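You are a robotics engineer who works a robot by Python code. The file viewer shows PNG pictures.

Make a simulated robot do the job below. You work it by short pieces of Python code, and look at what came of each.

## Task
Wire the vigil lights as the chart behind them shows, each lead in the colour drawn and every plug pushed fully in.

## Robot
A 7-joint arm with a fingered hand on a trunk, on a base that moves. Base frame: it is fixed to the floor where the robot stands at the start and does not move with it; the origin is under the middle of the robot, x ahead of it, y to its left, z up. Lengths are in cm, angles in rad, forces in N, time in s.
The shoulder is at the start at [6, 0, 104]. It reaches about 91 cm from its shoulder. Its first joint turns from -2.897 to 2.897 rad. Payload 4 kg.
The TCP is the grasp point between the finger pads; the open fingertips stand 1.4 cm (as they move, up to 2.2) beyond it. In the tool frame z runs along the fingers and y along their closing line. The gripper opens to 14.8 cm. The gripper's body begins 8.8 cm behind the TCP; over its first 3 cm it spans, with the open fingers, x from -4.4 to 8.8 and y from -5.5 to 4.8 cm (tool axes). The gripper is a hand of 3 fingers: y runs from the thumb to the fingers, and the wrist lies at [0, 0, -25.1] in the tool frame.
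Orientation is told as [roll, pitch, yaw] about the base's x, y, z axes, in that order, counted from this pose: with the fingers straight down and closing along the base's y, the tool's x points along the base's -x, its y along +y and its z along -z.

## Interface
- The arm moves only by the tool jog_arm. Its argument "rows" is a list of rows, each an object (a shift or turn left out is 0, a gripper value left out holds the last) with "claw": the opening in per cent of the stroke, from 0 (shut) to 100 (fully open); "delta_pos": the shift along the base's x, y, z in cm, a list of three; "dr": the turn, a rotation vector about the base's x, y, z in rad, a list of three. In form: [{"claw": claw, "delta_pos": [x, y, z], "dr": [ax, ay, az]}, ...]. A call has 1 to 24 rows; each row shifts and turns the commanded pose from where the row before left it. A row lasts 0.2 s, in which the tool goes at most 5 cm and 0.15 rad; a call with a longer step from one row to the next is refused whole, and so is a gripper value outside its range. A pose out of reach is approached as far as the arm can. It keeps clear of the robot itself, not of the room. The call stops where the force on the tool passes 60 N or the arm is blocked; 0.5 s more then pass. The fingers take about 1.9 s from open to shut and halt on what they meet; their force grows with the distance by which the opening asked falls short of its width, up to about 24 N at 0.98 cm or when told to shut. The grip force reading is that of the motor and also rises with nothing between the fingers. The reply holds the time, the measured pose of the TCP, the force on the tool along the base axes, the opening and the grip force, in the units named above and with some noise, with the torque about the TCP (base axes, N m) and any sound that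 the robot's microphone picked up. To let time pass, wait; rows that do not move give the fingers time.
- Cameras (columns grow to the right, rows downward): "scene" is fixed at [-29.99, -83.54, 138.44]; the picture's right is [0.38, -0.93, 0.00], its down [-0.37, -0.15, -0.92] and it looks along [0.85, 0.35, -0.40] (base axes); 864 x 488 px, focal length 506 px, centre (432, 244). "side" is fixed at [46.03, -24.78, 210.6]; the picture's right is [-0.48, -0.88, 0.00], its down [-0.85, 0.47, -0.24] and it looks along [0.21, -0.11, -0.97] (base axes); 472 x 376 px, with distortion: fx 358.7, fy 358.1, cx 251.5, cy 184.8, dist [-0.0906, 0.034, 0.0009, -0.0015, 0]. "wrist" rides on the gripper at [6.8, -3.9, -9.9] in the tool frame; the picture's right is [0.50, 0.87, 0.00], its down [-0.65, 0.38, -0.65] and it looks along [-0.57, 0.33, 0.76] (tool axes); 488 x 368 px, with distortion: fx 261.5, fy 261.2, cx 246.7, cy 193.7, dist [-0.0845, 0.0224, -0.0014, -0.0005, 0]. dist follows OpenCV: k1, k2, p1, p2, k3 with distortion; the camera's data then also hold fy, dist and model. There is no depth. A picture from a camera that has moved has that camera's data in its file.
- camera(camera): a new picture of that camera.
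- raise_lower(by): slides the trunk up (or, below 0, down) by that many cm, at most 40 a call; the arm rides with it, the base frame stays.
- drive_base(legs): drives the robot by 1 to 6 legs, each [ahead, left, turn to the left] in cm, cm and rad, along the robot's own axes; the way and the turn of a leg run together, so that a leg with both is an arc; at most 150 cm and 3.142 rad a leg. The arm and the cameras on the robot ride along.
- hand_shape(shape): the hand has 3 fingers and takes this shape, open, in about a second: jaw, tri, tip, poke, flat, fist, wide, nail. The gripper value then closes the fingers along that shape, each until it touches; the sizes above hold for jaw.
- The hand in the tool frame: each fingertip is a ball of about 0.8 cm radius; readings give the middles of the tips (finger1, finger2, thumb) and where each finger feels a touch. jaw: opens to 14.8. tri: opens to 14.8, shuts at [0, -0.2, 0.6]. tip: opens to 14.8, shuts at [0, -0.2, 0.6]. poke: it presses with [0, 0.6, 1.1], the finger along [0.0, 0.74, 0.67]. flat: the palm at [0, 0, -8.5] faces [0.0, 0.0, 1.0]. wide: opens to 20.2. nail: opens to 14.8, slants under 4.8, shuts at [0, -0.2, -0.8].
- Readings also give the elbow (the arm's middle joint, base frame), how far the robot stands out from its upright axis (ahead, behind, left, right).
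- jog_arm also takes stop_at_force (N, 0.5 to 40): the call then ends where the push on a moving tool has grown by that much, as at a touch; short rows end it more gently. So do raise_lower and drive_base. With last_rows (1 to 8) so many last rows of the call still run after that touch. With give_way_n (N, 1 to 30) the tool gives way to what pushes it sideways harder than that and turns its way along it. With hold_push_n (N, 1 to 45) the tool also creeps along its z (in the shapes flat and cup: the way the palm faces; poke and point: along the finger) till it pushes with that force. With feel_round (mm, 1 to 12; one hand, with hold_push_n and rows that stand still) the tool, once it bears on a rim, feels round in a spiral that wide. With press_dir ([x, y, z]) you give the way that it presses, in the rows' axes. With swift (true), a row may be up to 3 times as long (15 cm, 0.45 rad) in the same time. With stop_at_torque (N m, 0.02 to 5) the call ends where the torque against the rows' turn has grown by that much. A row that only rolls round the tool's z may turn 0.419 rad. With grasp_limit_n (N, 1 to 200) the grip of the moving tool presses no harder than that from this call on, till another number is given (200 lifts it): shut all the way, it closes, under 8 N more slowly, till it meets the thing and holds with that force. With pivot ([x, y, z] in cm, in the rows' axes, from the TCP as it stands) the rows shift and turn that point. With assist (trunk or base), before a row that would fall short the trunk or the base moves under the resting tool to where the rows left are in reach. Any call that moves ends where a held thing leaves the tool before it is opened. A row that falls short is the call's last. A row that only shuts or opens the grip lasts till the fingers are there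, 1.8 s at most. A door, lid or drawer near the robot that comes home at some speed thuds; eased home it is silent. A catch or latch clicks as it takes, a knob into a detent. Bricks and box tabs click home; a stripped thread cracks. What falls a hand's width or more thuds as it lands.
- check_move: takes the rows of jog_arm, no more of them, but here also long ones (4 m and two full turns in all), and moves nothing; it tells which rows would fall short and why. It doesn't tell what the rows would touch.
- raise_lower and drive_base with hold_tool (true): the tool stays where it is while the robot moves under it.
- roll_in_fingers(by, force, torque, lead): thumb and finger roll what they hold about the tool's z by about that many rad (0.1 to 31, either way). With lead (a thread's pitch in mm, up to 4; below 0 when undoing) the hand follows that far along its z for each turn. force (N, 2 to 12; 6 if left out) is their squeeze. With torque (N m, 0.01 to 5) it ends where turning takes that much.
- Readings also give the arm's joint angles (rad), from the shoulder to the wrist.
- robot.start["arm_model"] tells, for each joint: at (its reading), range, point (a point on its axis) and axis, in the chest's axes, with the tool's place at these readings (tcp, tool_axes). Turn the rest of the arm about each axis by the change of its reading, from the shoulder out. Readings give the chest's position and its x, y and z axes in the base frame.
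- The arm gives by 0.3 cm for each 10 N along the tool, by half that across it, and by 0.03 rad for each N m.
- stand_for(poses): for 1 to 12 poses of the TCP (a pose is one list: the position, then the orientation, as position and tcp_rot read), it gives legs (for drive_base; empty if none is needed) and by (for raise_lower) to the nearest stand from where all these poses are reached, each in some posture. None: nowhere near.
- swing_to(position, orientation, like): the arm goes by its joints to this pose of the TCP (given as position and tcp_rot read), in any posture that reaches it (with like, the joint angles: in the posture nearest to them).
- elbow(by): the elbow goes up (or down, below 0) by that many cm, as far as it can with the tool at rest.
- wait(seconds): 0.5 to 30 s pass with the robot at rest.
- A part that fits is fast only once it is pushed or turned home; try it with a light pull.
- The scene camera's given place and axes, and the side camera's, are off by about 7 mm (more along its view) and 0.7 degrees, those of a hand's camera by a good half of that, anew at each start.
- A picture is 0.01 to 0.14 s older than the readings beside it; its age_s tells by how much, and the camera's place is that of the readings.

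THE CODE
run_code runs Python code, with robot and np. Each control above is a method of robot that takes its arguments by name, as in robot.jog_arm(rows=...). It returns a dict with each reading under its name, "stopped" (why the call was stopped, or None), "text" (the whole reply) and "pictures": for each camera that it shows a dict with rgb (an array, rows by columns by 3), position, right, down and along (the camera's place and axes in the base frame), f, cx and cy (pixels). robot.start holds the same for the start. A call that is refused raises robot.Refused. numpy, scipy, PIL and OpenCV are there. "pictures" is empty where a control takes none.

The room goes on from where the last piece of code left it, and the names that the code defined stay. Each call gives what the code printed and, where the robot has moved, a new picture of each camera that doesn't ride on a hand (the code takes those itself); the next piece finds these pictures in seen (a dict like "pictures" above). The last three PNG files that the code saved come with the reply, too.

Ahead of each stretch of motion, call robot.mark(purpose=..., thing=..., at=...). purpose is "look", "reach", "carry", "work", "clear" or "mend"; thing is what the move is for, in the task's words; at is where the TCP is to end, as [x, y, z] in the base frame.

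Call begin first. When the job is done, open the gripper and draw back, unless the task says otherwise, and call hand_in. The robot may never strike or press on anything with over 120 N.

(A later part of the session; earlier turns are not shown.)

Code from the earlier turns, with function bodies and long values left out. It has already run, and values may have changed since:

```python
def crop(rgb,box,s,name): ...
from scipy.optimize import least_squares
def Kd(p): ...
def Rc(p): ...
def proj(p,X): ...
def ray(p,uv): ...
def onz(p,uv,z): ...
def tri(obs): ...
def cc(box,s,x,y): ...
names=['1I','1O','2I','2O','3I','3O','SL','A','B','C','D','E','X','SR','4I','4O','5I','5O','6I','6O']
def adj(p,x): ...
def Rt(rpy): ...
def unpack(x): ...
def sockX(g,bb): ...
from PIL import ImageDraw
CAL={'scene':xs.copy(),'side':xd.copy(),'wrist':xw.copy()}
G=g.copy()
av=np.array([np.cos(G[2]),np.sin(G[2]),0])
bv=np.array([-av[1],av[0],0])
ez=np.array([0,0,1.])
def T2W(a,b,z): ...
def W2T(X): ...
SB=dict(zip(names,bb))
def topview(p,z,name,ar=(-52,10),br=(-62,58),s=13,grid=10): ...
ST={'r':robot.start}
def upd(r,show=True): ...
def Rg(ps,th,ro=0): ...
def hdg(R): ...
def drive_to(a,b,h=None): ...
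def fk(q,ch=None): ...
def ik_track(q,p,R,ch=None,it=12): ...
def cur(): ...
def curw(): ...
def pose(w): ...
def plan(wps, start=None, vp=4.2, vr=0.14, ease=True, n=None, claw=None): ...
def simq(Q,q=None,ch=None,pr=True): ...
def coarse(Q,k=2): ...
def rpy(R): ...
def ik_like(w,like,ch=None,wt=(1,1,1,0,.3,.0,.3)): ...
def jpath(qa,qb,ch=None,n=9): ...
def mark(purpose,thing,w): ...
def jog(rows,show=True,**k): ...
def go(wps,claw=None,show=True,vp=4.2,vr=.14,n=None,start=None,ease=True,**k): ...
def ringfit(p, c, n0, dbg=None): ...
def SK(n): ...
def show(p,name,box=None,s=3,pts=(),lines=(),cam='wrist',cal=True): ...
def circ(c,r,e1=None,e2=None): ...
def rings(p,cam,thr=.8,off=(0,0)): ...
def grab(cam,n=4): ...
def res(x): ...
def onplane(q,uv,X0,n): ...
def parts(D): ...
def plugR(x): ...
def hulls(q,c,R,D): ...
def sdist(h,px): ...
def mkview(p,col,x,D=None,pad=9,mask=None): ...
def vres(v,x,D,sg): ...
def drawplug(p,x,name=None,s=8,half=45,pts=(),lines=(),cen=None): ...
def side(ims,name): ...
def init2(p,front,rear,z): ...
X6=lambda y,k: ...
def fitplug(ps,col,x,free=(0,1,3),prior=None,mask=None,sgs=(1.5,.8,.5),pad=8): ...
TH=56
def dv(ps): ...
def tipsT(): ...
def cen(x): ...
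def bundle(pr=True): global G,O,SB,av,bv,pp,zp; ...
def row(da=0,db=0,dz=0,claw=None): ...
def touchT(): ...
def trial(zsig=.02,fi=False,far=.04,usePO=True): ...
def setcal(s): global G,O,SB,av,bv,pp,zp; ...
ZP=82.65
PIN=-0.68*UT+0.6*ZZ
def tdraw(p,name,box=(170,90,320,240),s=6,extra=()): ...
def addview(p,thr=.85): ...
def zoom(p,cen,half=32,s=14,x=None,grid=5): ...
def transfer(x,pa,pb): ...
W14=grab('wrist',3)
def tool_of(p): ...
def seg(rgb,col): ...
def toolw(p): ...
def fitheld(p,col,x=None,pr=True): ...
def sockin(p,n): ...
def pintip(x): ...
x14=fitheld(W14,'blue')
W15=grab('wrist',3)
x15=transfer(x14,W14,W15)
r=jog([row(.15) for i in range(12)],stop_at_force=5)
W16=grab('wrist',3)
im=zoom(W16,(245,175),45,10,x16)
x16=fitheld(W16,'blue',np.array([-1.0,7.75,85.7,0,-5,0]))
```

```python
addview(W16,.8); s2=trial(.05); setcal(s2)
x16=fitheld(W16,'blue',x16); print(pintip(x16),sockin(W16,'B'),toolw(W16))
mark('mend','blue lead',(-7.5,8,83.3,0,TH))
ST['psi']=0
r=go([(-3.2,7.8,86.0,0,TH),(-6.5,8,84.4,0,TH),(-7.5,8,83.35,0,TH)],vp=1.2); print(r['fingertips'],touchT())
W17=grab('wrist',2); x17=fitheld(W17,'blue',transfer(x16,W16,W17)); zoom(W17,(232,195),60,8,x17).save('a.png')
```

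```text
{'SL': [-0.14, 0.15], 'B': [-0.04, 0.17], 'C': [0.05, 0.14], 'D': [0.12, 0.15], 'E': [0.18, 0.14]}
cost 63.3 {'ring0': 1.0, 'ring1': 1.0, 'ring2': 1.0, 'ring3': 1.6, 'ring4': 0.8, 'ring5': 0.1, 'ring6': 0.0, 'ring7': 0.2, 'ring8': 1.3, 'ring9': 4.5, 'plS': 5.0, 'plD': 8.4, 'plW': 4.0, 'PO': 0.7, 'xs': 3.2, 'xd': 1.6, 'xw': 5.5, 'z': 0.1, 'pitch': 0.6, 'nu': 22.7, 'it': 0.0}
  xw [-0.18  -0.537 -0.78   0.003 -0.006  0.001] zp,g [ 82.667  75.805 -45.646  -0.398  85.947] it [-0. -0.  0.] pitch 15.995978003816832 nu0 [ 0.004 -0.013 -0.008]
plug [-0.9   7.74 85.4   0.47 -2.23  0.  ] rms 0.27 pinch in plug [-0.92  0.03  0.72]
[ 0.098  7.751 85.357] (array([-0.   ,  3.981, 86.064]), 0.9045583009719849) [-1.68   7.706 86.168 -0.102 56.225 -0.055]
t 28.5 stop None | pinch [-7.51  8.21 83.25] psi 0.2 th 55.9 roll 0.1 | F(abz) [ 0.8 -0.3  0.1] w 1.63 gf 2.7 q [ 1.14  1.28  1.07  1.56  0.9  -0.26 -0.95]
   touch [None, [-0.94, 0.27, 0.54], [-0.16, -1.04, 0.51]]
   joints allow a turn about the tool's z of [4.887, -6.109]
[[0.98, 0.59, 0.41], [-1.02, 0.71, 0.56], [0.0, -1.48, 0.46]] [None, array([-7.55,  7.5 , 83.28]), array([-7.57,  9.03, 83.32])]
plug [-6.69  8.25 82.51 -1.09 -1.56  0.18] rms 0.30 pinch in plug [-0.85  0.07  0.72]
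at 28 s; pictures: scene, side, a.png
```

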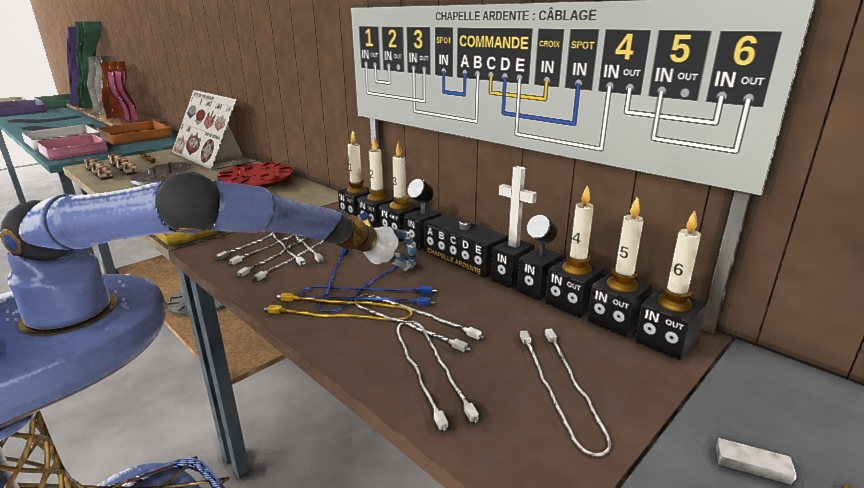

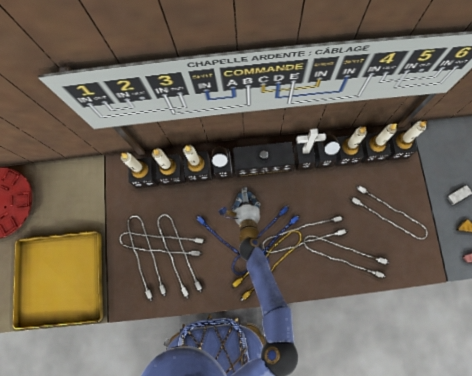

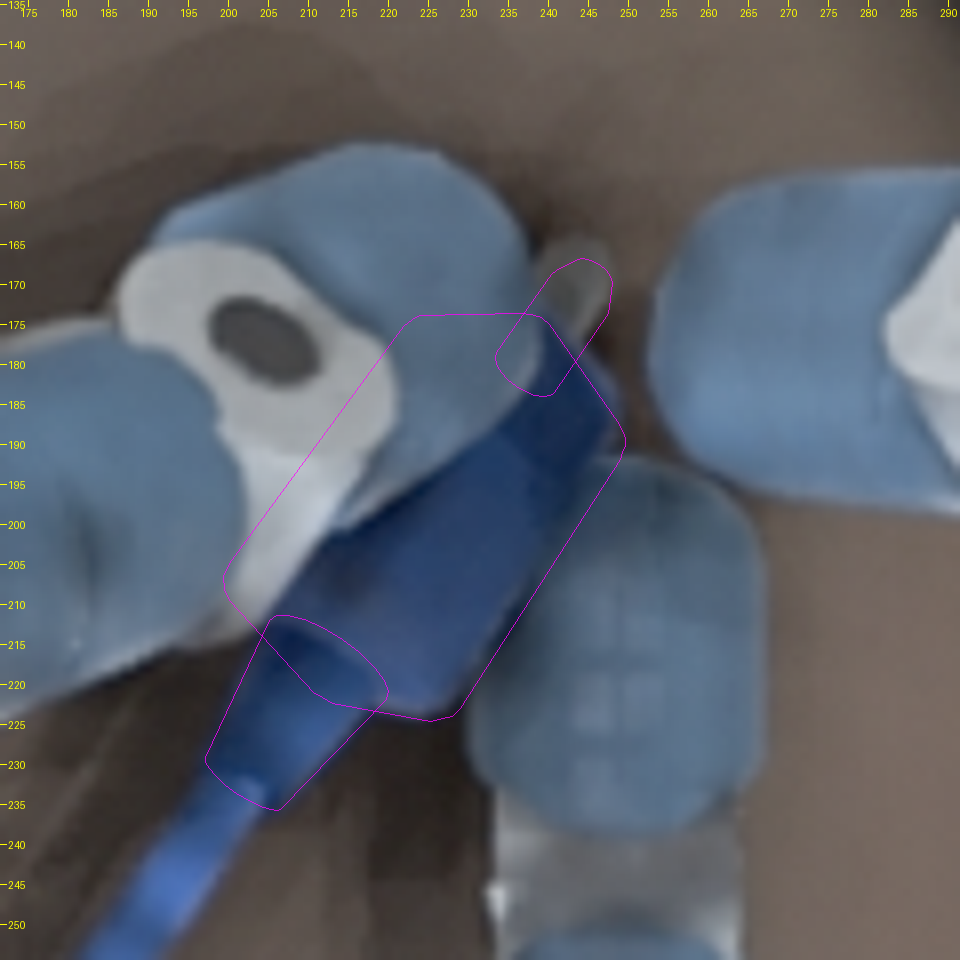

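```python
w=curw(); gp=x17[:2]+[.1,0]-2.0*dv(0); dl=gp-w[:2]; print(dl)
r=jog([row(0,0,.05,22),row(),row(dl[0]/2,dl[1]/2,0),row(dl[0]/2,dl[1]/2,0)]); print(r['fingertips'],tipsT(),touchT())
W18=grab('wrist',2); x18,e=fitplug([W18],'blue',[*x17[:2],ZP,0,0,0]); print(x18,e,toolw(W18)); drawplug(W18,x18,'a.png',half=55)
```

```text
[-1.089  0.047]
t 30.5 stop None | pinch [-8.55  8.11 83.42] psi 0.2 th 55.8 roll 0.2 | F(abz) [0.1 0.1 1.6] w 3.33 gf 0.1 q [ 1.18  1.28  1.09  1.61  0.87 -0.27 -0.93]
   touch [None, None, [-0.5, -2.71, 1.5]]
   joints allow a turn about the tool's z of [4.887, -6.109]
[[2.09, 1.24, 0.44], [-2.01, 1.14, 0.63], [-0.08, -2.53, 0.64]] [[-6.932  8.071 86.082]
 [-8.794  6.114 82.99 ]
 [-8.89  10.258 82.865]] [None, None, array([-8.43, 10.21, 82.01])]
[-6.685  8.369 82.65   2.825  0.     0.   ] 0.10335682121989304 [-8.618  8.16  83.452  0.174 55.746  0.131]
at 31 s; pictures: scene, side, a.png
```

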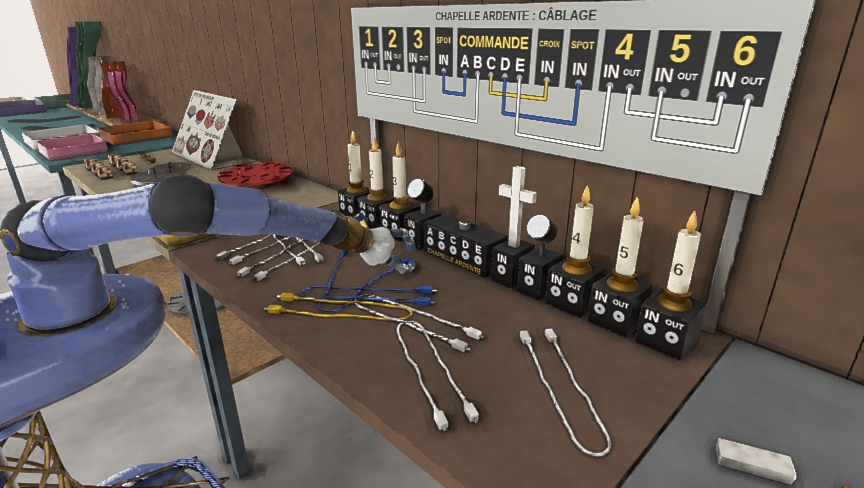

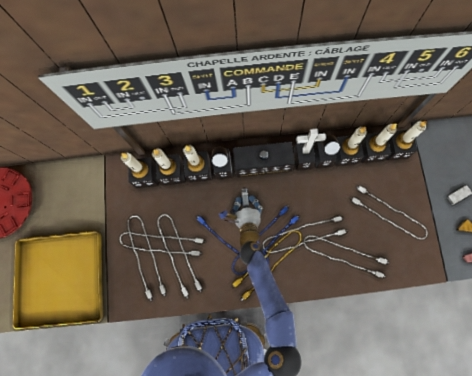

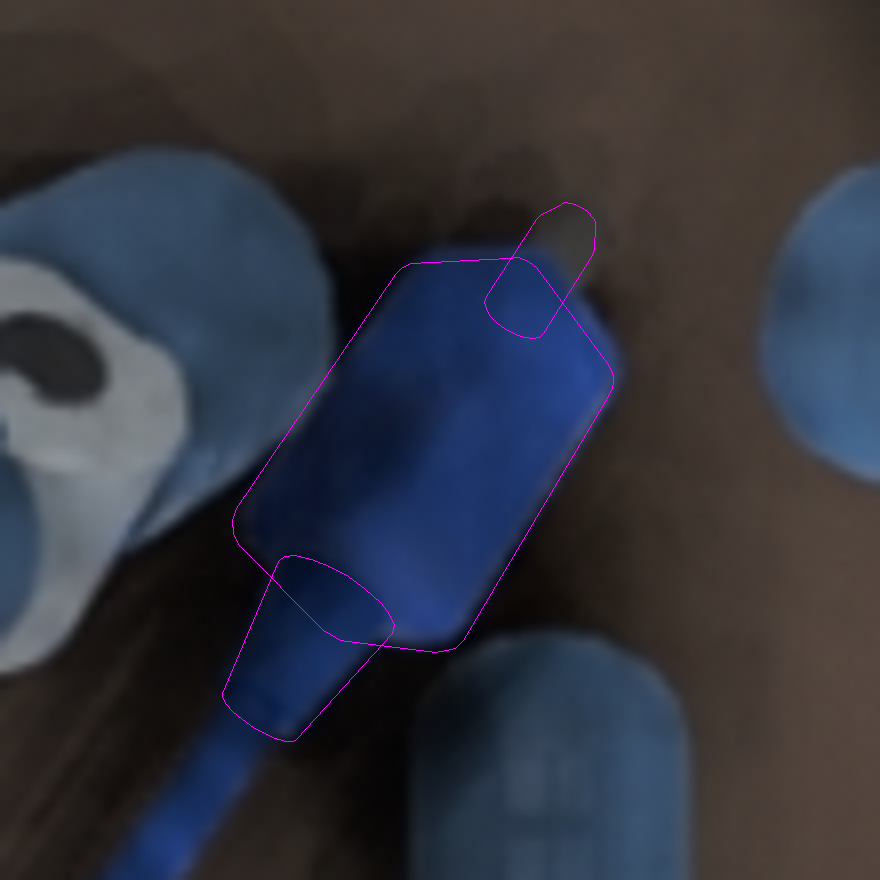

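```python
def fs():
    r=ST['r']; t=np.array(r['fingertips']); print('   t',r['clock'],'w',r['width'],'gf',r['grasp_force'],'r',np.hypot(t[:,0],t[:,1]).round(2),'z',t[:,2],'tipz',tipsT()[:,2].round(2),'touch',[None if x is None else x.tolist() for x in touchT()],'mF',r.get('mean force'))
r=jog([row(0,.06,-.15),row(0,.06,-.15,6),row(dz=-.15),row(dz=-.15),row()],grasp_limit_n=12); fs()
for i in range(4): upd(robot.wait(seconds=.5),False); fs()
W19=grab('wrist',1); tdraw(W19,'a.png')
```

```text
t 32.0 stop None | pinch [-8.62  8.26 82.9 ] psi 0.3 th 55.8 roll 0.1 | F(abz) [-0.3  0.3 -0.3] w 1.67 gf 8.8 q [ 1.18  1.3   1.1   1.61  0.84 -0.28 -0.93]
   touch [[0.13, 0.59, 0.94], [-0.8, 0.35, 0.51], [-0.21, -0.84, 0.49]]
   joints allow a turn about the tool's z of [4.712, -6.109]
   t 32.0 w 1.67 gf 8.8 r [0.75 1.32 1.35] z [0.09 0.53 0.53] tipz [84.37 83.15 82.95] touch [[-7.72, 7.82, 83.61], [-8.6, 7.56, 83.08], [-8.67, 8.88, 83.03]] mF None
   t 32.5 w 1.6 gf 10.0 r [0.52 1.32 1.35] z [0.07 0.55 0.53] tipz [84.19 83.04 82.95] touch [[-7.85, 7.85, 83.59], [-8.59, 7.46, 83.0], [-8.73, 8.9, 82.89]] mF [0.18, -0.36, 0.19]
   t 33.0 w 1.56 gf 10.0 r [0.52 1.32 1.35] z [0.07 0.55 0.53] tipz [84.2  83.05 82.96] touch [[-7.9, 7.85, 83.48], [-8.69, 7.59, 83.04], [-8.73, 9.06, 83.0]] mF [-0.22, -0.29, 0.84]
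   t 33.5 w 1.59 gf 10.8 r [0.51 1.38 1.35] z [0.   0.57 0.53] tipz [84.23 82.88 82.96] touch [[-8.03, 7.87, 83.41], [-8.7, 7.63, 82.95], [-8.63, 9.03, 82.93]] mF [0.46, -0.07, 0.85]
   t 34.0 w 1.56 gf 11.3 r [0.51 1.38 1.35] z [0.   0.57 0.53] tipz [84.23 82.88 82.96] touch [[-8.03, 7.86, 83.45], [-8.62, 7.59, 83.02], [-8.7, 8.99, 82.97]] mF [0.02, -0.83, 0.9]
at 34 s; pictures: scene, side, a.png
```

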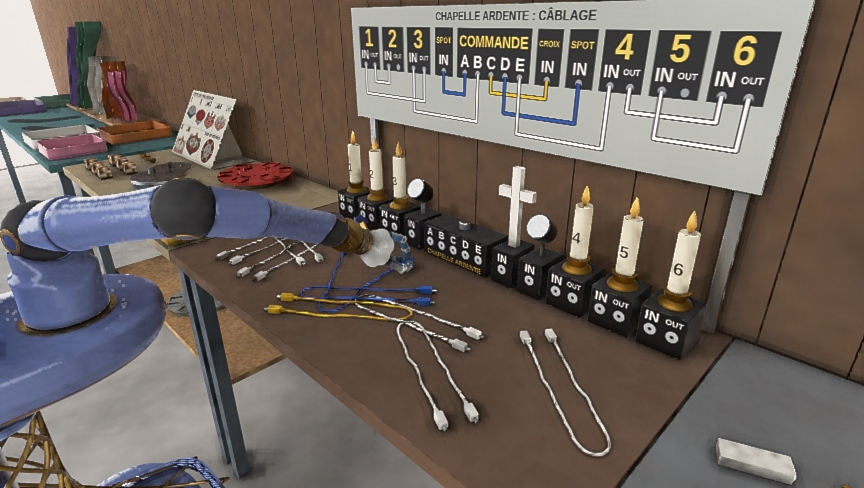

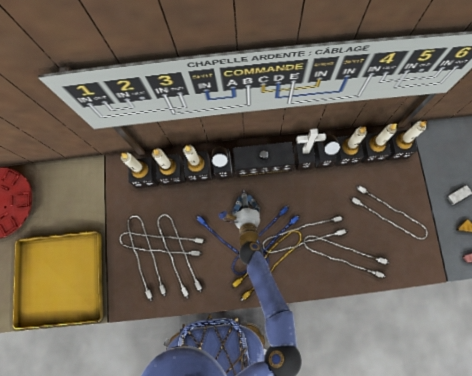

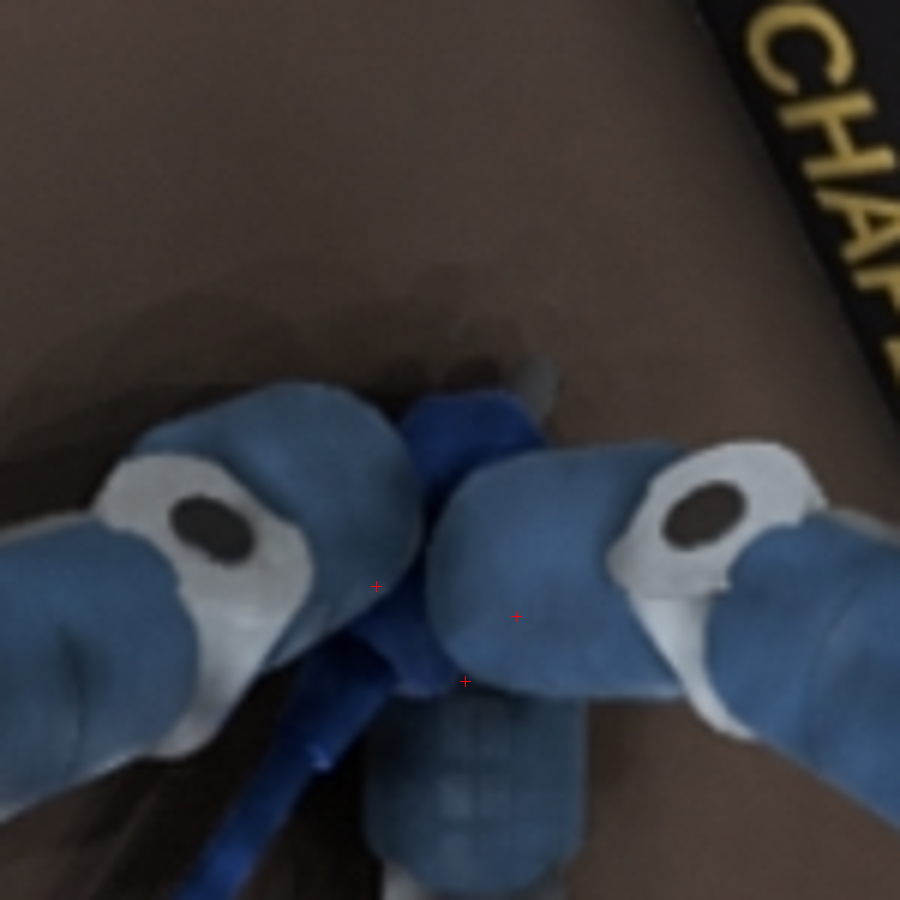

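```python
ST['held']=True; x19,e=fitplug([W19],'blue',x18,sgs=(.8,.5),pad=5); ST['held']=False; print(x19,e)
w=curw(); ST['psi']=w[3]
tgt=(-5.0,SB['A'],G[3]+.4,0,TH)
mark('carry','blue lead',tgt)
w1=w.copy(); w1[2]+=1.0
rows,Q=plan([(-7.6,8.15,85.6,0,TH),tgt],start=w1,vp=1.2)
r=jog([row(dz=.4),row(dz=.6)]+rows+[row(),row()]); fs()
W20=grab('wrist',2); x20=fitheld(W20,'blue',transfer(x19,W19,W20)); print(transfer(x19,W19,W20),'pin',pintip(x20),'socket',sockin(W20,'A'),toolw(W20))
side([zoom(W19,(238,185),42,9,x19),zoom(W20,(238,185),42,9,x20)],'a.png')
```

```text
[-6.446  8.557 82.65   2.645  0.     0.   ] 0.2272299304935235
t 36.3 stop None | pinch [-4.96  8.08 86.26] psi -0.3 th 56.1 roll -0.2 | F(abz) [-0.5 -0.  -0.4] w 1.55 gf 12.2 q [ 1.02  1.15  0.93  1.47  1.07 -0.16 -0.95]
   mean force [0.09, -0.17, -0.32]
   touch [[-0.14, 0.21, 0.7], [-0.93, 0.2, 0.44], [-0.36, -0.95, 0.5]]
   joints allow a turn about the tool's z of [4.887, -6.109]
   t 36.3 w 1.55 gf 12.2 r [0.36 1.38 1.35] z [0.01 0.57 0.53] tipz [87.45 86.24 86.31] touch [[-4.5, 7.82, 86.76], [-5.11, 7.44, 86.33], [-5.09, 8.72, 86.23]] mF [0.09, -0.17, -0.32]
plug [-2.88  8.22 85.96  3.26  2.13 -0.42] rms 0.26 pinch in plug [-2.12  0.    0.39]
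[-2.828  8.251 86.072  2.187  0.291 -0.424] pin [-1.886  8.279 85.997] socket (array([-0.   ,  8.03 , 85.844]), 0.929894745349884) [-4.866  8.103 86.258 -0.241 56.107 -0.268]
at 36 s; pictures: scene, side, a.png
```

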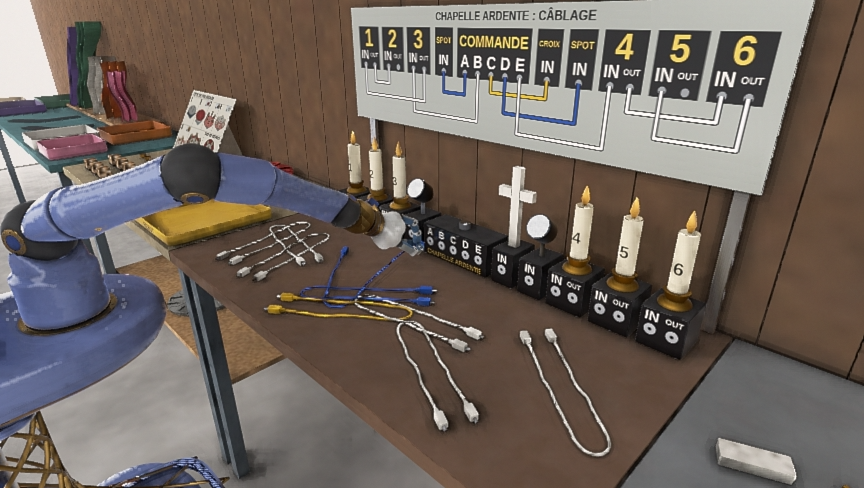

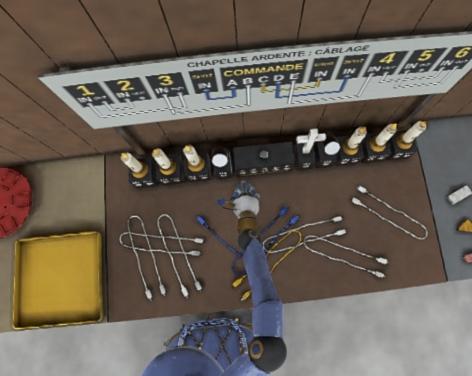

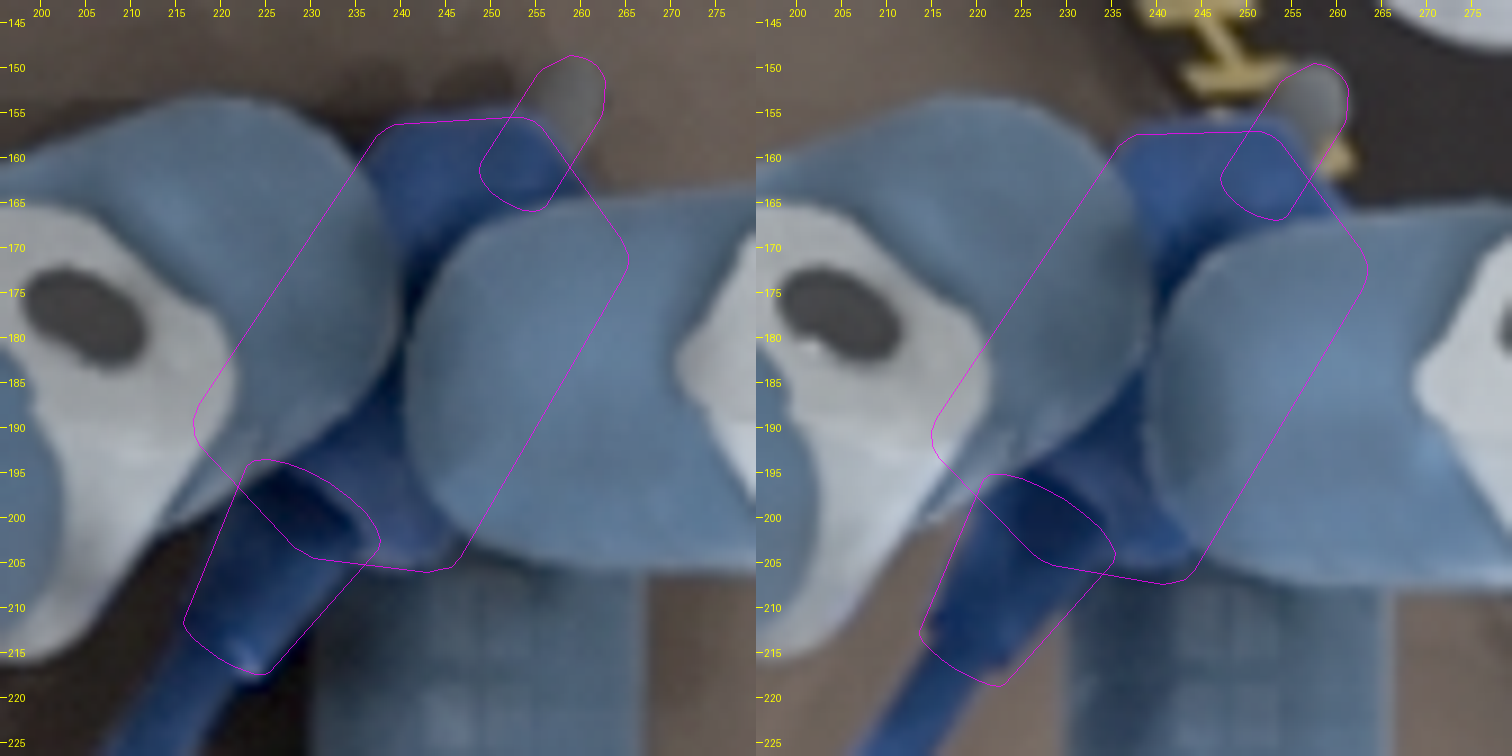

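```python
def refine(p,thr=.82,pr=True):
    o=rings(p,'wrist',thr); X=np.array([SK(n) for n in o]); U=np.array(list(o.values()))
    p2=dict(p)
    if len(o):
        f=lambda nu:np.r_[((proj(adj(adj(p,CAL['wrist']),nu),X)-U)/.25).ravel(),nu/[.09,.09,.09,.002,.002,.002]]
        s=least_squares(f,np.zeros(6),x_scale=[.1,.1,.1,.002,.002,.002]); q1=adj(p,s.x)
        for k in ('position','right','down','along'): p2[k]=q1[k]
        if pr: print('refine',list(o),(W2T(q1['position'])-W2T(p['position'])).round(2),'res %.2f'%np.sqrt(np.mean(s.fun[:-6]**2)))
    return p2
R20=refine(W20); x20r=transfer(x20,W20,R20); pt=pintip(x20r); print(pt,SB['A'],G[3])
for p in (W14,W15,W16):
    Rr=refine(p,.7); print(pintip(transfer(x14,W14,Rr)),toolw(Rr)[:3],W2T(np.array(p['state']['position'])+Rt(p['state']['tcp_rot'])@PIN))
```

```text
refine ['SL', 'A'] [-0.01 -0.01  0.12] res 0.37
[-1.895  8.267 86.116] 8.000731789950065 85.94657514237032
refine ['SL', 'A', 'D'] [-0.03 -0.04  0.02] res 0.64
[-2.116  8.131 85.887] [-5.121  8.179 86.435] [-5.095  8.205 86.241]
refine ['SL', 'A', 'C', 'D', 'E'] [ 0.04  0.   -0.04] res 1.81
[-0.502  7.8   85.799] [-3.507  7.864 86.346] [-3.484  7.753 86.211]
refine ['SL', 'B', 'C', 'D', 'E'] [-0.04  0.09 -0.03] res 0.52
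[ 1.276  7.711 85.595] [-1.729  7.784 86.14 ] [-1.668  7.716 86.131]
at 36 s; pictures: none, as the robot has not moved
```

```python
mark('work','blue lead',(-2.0,SB['A'],G[3]+.3,0,TH))
r=jog([row(.6,-.15,-.1),row(.6,-.05,-.05),row(.3,0,0),row(),row()]); fs()
W21=grab('wrist',2); R21=refine(W21,.8); x21=transfer(x20,W20,R21); print(pintip(x21),toolw(R21))
def zs(p,x,n,name='a.png',cen=(245,175),half=45,s=10):
    im=zoom(p,cen,half,s,x); dr=ImageDraw.Draw(im); q=adj(p,CAL['wrist'])
    for L,c in [(circ(SK(n),1.05),'lime'),(circ(SK(n),.28),'lime'),(np.array([T2W(*pintip(x)),T2W(0,*pintip(x)[1:])]),'red')]:
        dr.line([tuple(v) for v in (proj(q,L)-[cen[0]-half,cen[1]-half]+.5)*s-.5],fill=c)
    if name: im.save(name)
    return im
zs(R21,x21,'A')
```

```text
t 37.4 stop None | pinch [-3.45  7.87 86.11] psi -0.2 th 56.1 roll -0.1 | F(abz) [-0.2  0.   0.1] w 1.55 gf 12.6 q [ 0.94  1.13  0.83  1.39  1.15 -0.09 -0.96]
   mean force [-0.01, 0.12, 0.04]
   touch [[-0.12, 0.18, 0.65], [-0.87, 0.2, 0.51], [-0.32, -0.99, 0.5]]
   joints allow a turn about the tool's z of [4.887, -5.061]
   t 37.4 w 1.55 gf 12.6 r [0.36 1.38 1.35] z [0.01 0.57 0.53] tipz [87.3  86.09 86.16] touch [[-3.03, 7.65, 86.64], [-3.51, 7.26, 86.18], [-3.58, 8.57, 86.09]] mF [-0.01, 0.12, 0.04]
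refine ['SL', 'A'] [-0.09  0.07  0.03] res 0.52
[-0.503  7.993 85.9  ] [-3.484  7.817 86.16  -0.249 56.118 -0.183]
at 37 s; pictures: scene, side, a.png
```

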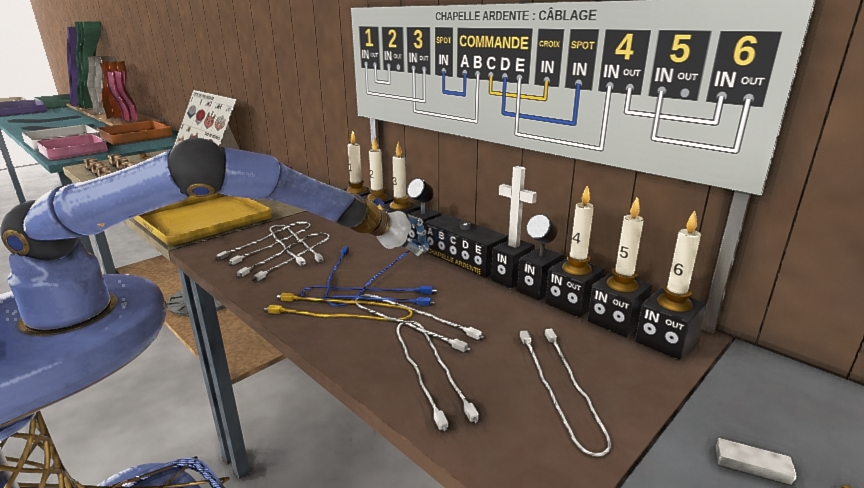

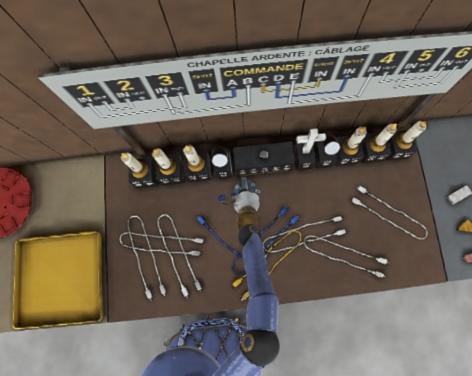

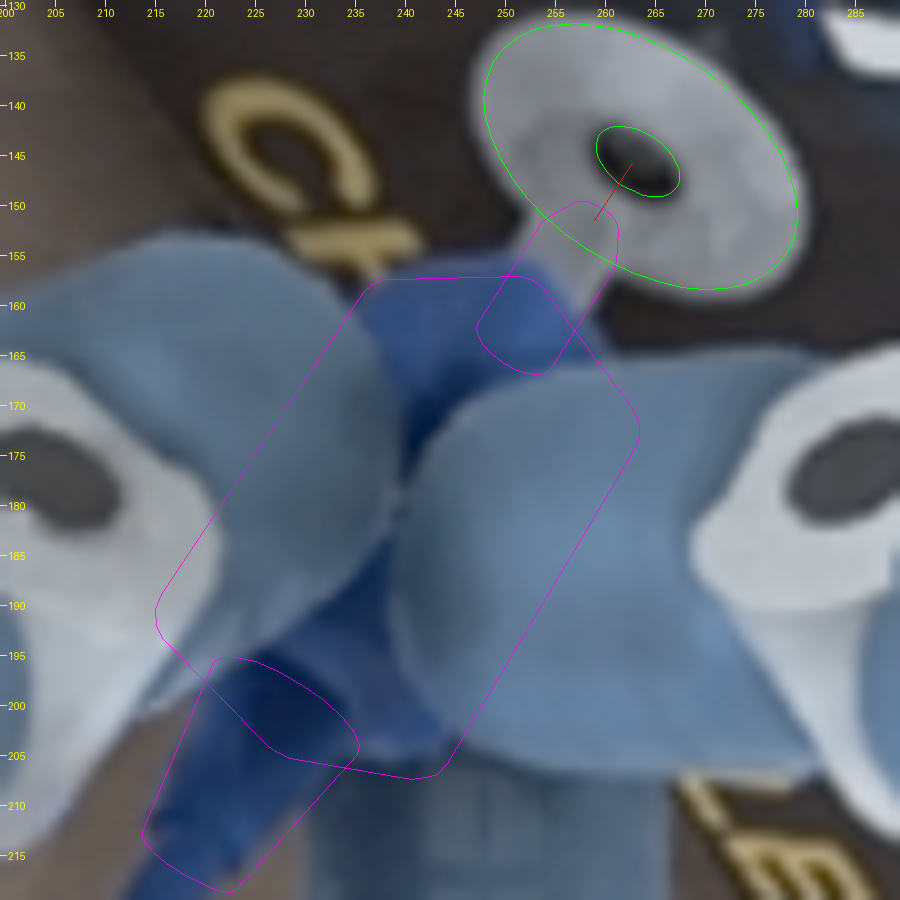

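```python
r=jog([row(.15,0,.025),row(.15,0,.025)]+[row(.15) for i in range(4)]+[row(),row()],stop_at_force=3); fs()
W22=grab('wrist',2); R22=refine(W22,.8); x22=transfer(x20,W20,R22); print(pintip(x22),toolw(R22)); zs(R22,x22,'A')
```

```text
t 39.0 stop stopped in row 6: the force on the tool changed by as much as was asked; the commanded pose now lies on the row's line, as far along as the tool got | pinch [-2.92  7.85 86.16] psi -0.3 th 56.2 roll -0.3 | F(abz) [-0.3  1.6  0.4] w 1.55 gf 11.8 q [ 0.9   1.11  0.77  1.36  1.19 -0.05 -0.95]
   touch [[-0.08, 0.18, 0.75], [-0.88, 0.2, 0.54], [-0.21, -0.98, 0.57]]
   joints allow a turn about the tool's z of [4.887, -4.887]
   stopped in row 6 the force on the tool changed by as much as was asked; the commanded pose now lies on the row's line, as far along as the tool got
   t 39.0 w 1.55 gf 11.8 r [0.51 1.38 1.35] z [0.05 0.57 0.53] tipz [87.45 86.14 86.21] touch [[-2.4, 7.65, 86.66], [-2.96, 7.24, 86.21], [-2.93, 8.59, 86.18]] mF None
refine ['SL', 'C', 'D'] [-0.02  0.01  0.11] res 0.68
[ 0.088  8.011 86.025] [-2.892  7.832 86.287 -0.188 56.088 -0.309]
at 39 s; pictures: scene, side, a.png
```

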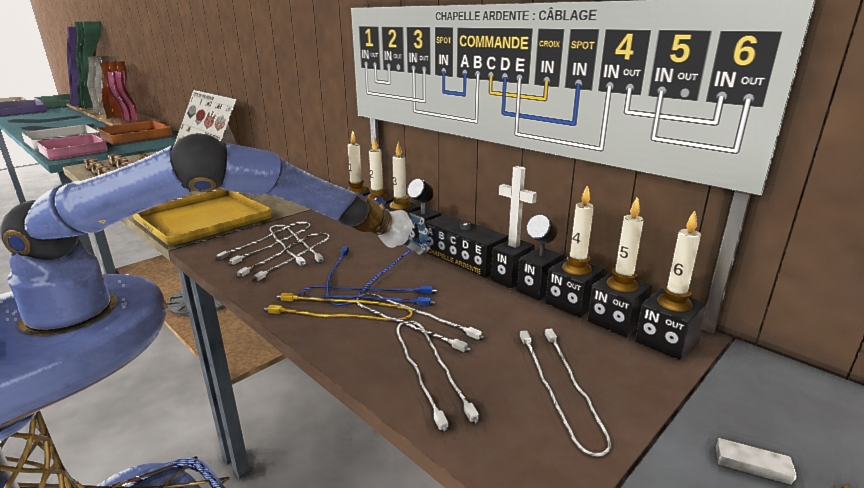

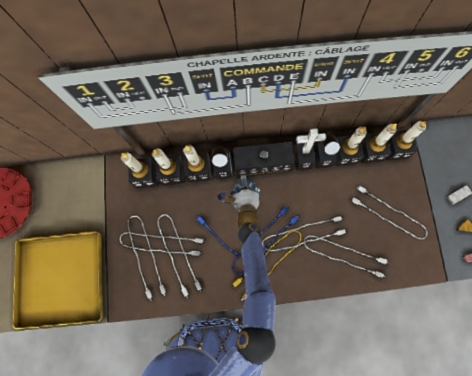

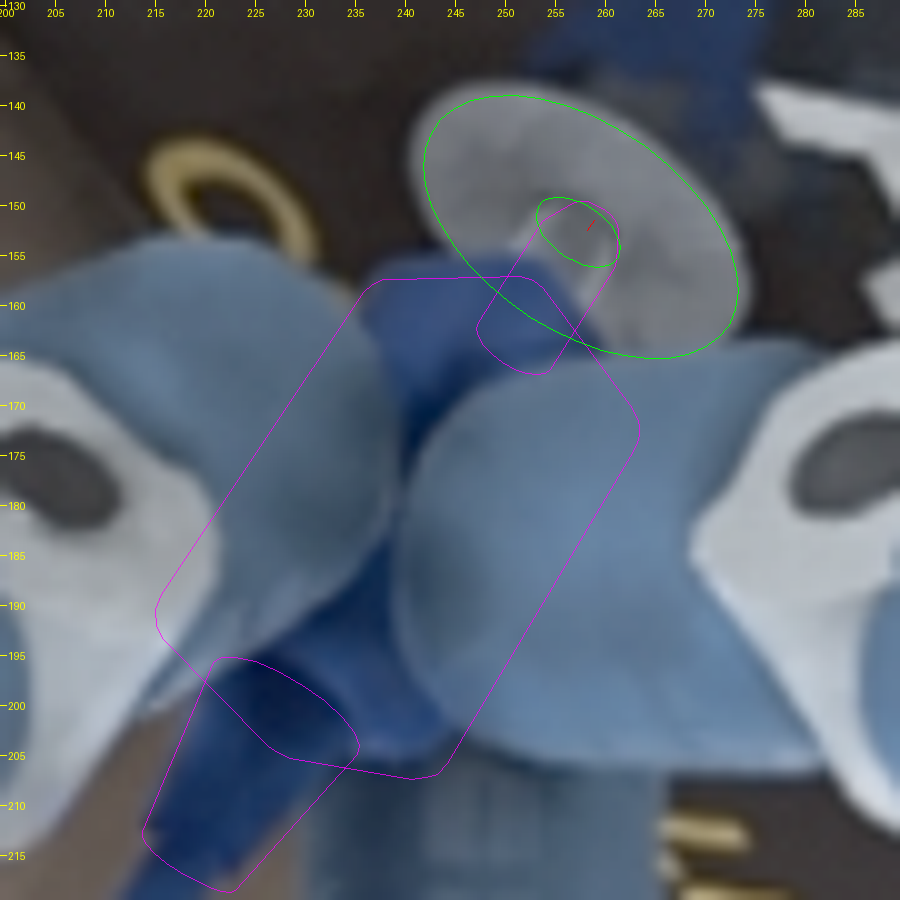

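```python
r=jog([row(.125) for i in range(4)]+[row(),row()],stop_at_force=8); fs()
W23=grab('wrist',2); R23=refine(W23,.8); x23=transfer(x20,W20,R23); print(pintip(x23),toolw(R23)); zs(R23,x23,'A')
```

```text
t 40.5 stop None | pinch [-2.69  7.81 86.23] psi -0.1 th 55.9 roll -0.1 | F(abz) [-7.1  1.   1. ] w 1.55 gf 12.3 q [ 0.87  1.1   0.71  1.35  1.22 -0.02 -0.94]
   mean force [-5.34, 4.01, 0.93]
   touch [[-0.08, 0.01, 0.79], [-1.03, 0.13, 0.45], [-0.23, -1.07, 0.53]]
   joints allow a turn about the tool's z of [4.887, -4.887]
   t 40.5 w 1.55 gf 12.3 r [0.44 1.31 1.35] z [-0.07  0.51  0.53] tipz [87.52 86.23 86.28] touch [[-2.18, 7.76, 86.63], [-2.89, 7.18, 86.19], [-2.77, 8.62, 86.22]] mF [-5.34, 4.01, 0.93]
refine ['SL', 'C', 'D'] [0.05 0.08 0.05] res 0.59
[ 0.354  7.968 85.995] [-2.626  7.792 86.262 -0.253 55.989 -0.273]
at 40 s; pictures: scene, side, a.png
```

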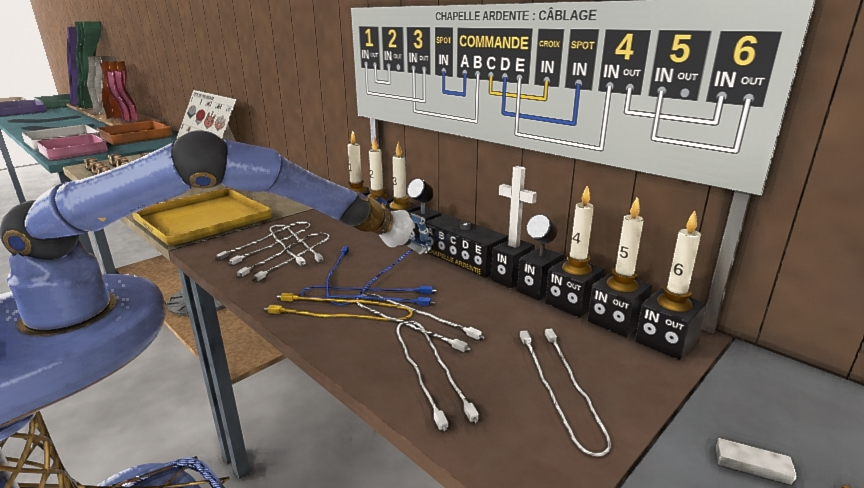

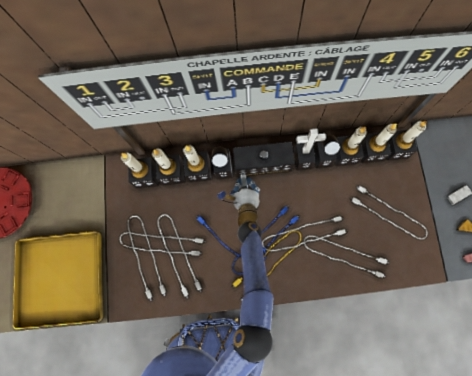

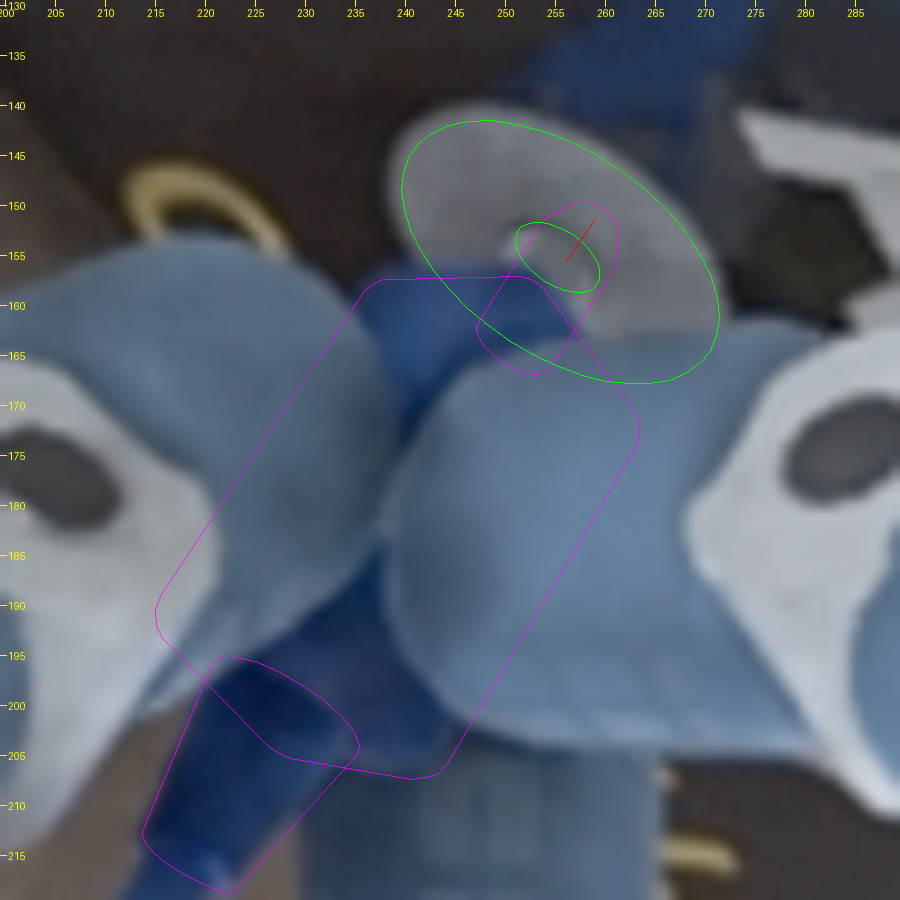

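```python
def FT():
    m=ST['r'].get('mean force') or ST['r']['contact_force']; return np.round([np.dot(m,v) for v in (av,bv,ez)],1)
r=jog([row(.1,.06,.02),row(.1,.06,.02),row(.12),row(.12),row(),row(),row()],stop_at_force=7); fs(); print(FT())
W24=grab('wrist',2); R24=refine(W24,.8); x24=transfer(x20,W20,R24); print(pintip(x24),toolw(R24)); zs(R24,x24,'A')
```

```text
t 42.0 stop None | pinch [-2.46  7.95 86.29] psi -0.2 th 55.8 roll -0.1 | F(abz) [-10.9   0.7   0.6] w 1.6 gf 11.5 q [ 0.84  1.09  0.68  1.34  1.23 -0.   -0.93]
   mean force [-9.67, 4.64, 0.82]
   touch [[0.06, -0.11, 0.78], [-1.0, 0.21, 0.52], [-0.13, -0.96, 0.46]]
   joints allow a turn about the tool's z of [5.585, -6.109]
   t 42.0 w 1.6 gf 11.5 r [0.44 1.31 1.55] z [-0.07  0.51  0.47] tipz [87.58 86.29 86.27] touch [[-1.93, 8.07, 86.75], [-2.58, 7.26, 86.27], [-2.53, 8.71, 86.44]] mF [-9.67, 4.64, 0.82]
[-10.7   0.5   0.8]
refine ['SL', 'C', 'D'] [0.01 0.   0.07] res 0.21
[ 0.552  8.018 86.045] [-2.428  7.845 86.316 -0.319 55.906 -0.212]
at 42 s; pictures: scene, side, a.png
```

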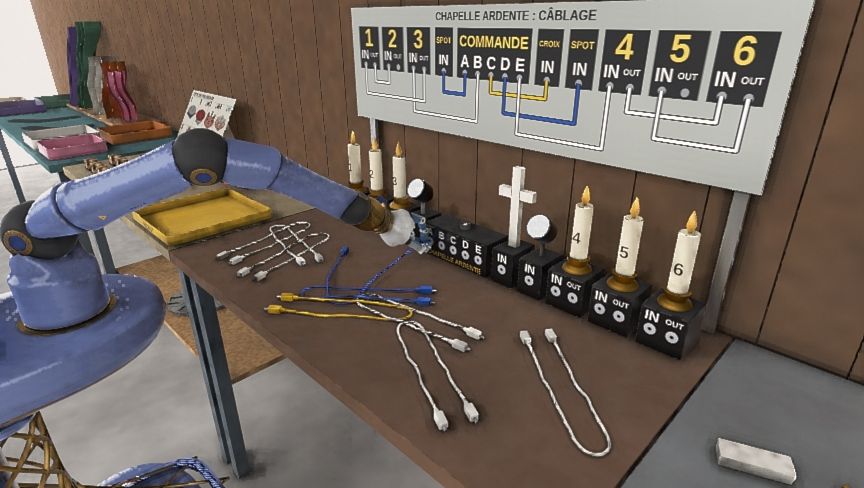

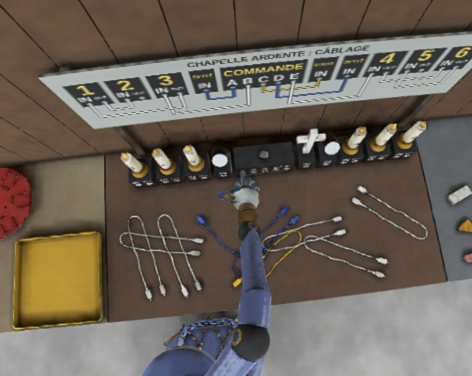

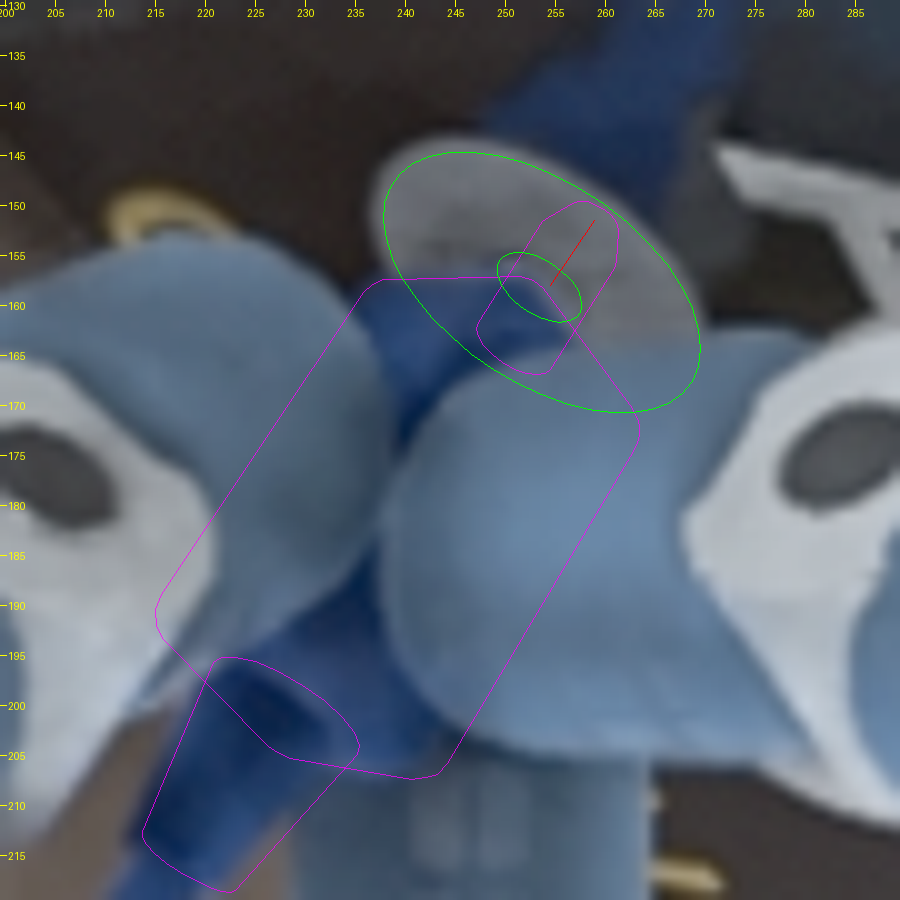

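```python
r=jog([row(.12) for i in range(5)]+[row(),row(),row()],stop_at_force=9); fs(); print(FT()); print(r['text'])
W25=grab('wrist',2); R25=refine(W25,.8); x25=transfer(x20,W20,R25); print(pintip(x25),toolw(R25)); zs(R25,x25,'A')
```

```text
t 43.9 stop None | pinch [-1.77  7.77 86.17] psi -0.2 th 55.8 roll -0.1 | F(abz) [-14.2   2.5   3.1] w 1.78 gf 12.4 q [ 0.78  1.07  0.59  1.3   1.26  0.05 -0.88]
   mean force [-11.9, 7.39, 1.68]
   touch [[0.05, -0.26, 0.69], [-1.03, 0.02, 0.4], [-0.32, -1.07, 0.47]]
   joints allow a turn about the tool's z of [4.014, -4.538]
   heard snap
   t 43.9 w 1.78 gf 12.4 r [0.29 1.32 1.64] z [-0.15  0.39  0.46] tipz [87.32 86.17 86.14] touch [[-1.36, 8.02, 86.61], [-2.05, 7.24, 86.12], [-1.95, 8.54, 86.13]] mF [-11.9, 7.39, 1.68]
[-13.8   2.2   1.7]
clock: 43.9
position: [77.08, -37.75, 87.07]
tcp_rot: [0.637, 0.797, -2.742]
contact_force: [-12.1, 7.8, 3.1]
mean force: [-11.9, 7.39, 1.68]
torque: [0.04, 0.11, 0.02]
width: 1.78
grasp_force: 12.4
shape: jaw
fingertips: [[0.28, -0.09, -0.15], [-1.23, 0.48, 0.39], [0.01, -1.64, 0.46]]
touch: [[0.05, -0.26, 0.69], [-1.03, 0.02, 0.4], [-0.32, -1.07, 0.47]]
joint angles: [0.782, 1.072, 0.588, 1.3, 1.257, 0.049, -0.883]
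elbow: [33.56, -15.08, 117.45]
joints allow a turn about the tool's z of: [4.014, -4.538]
trunk travel left (down, up): [-47.5, 11.5]
robot x, y, heading: [14.4, 14.83, -0.389]
stands out: [79.5, 33.2, 32.1, 30.2]
chest position: [14.25, 14.98, 103.98]
chest axes: [[0.9244, -0.3814, 0.0012], [0.3814, 0.9244, -0.0001], [-0.0011, 0.0006, 1.0]]
heard: snap
refine ['SL', 'C', 'D', 'E'] [ 0.13 -0.01  0.01] res 1.50
[ 1.16   7.972 86.049] [-1.819  7.8   86.325 -0.311 55.815 -0.316]
at 44 s; pictures: scene, side, a.png
```

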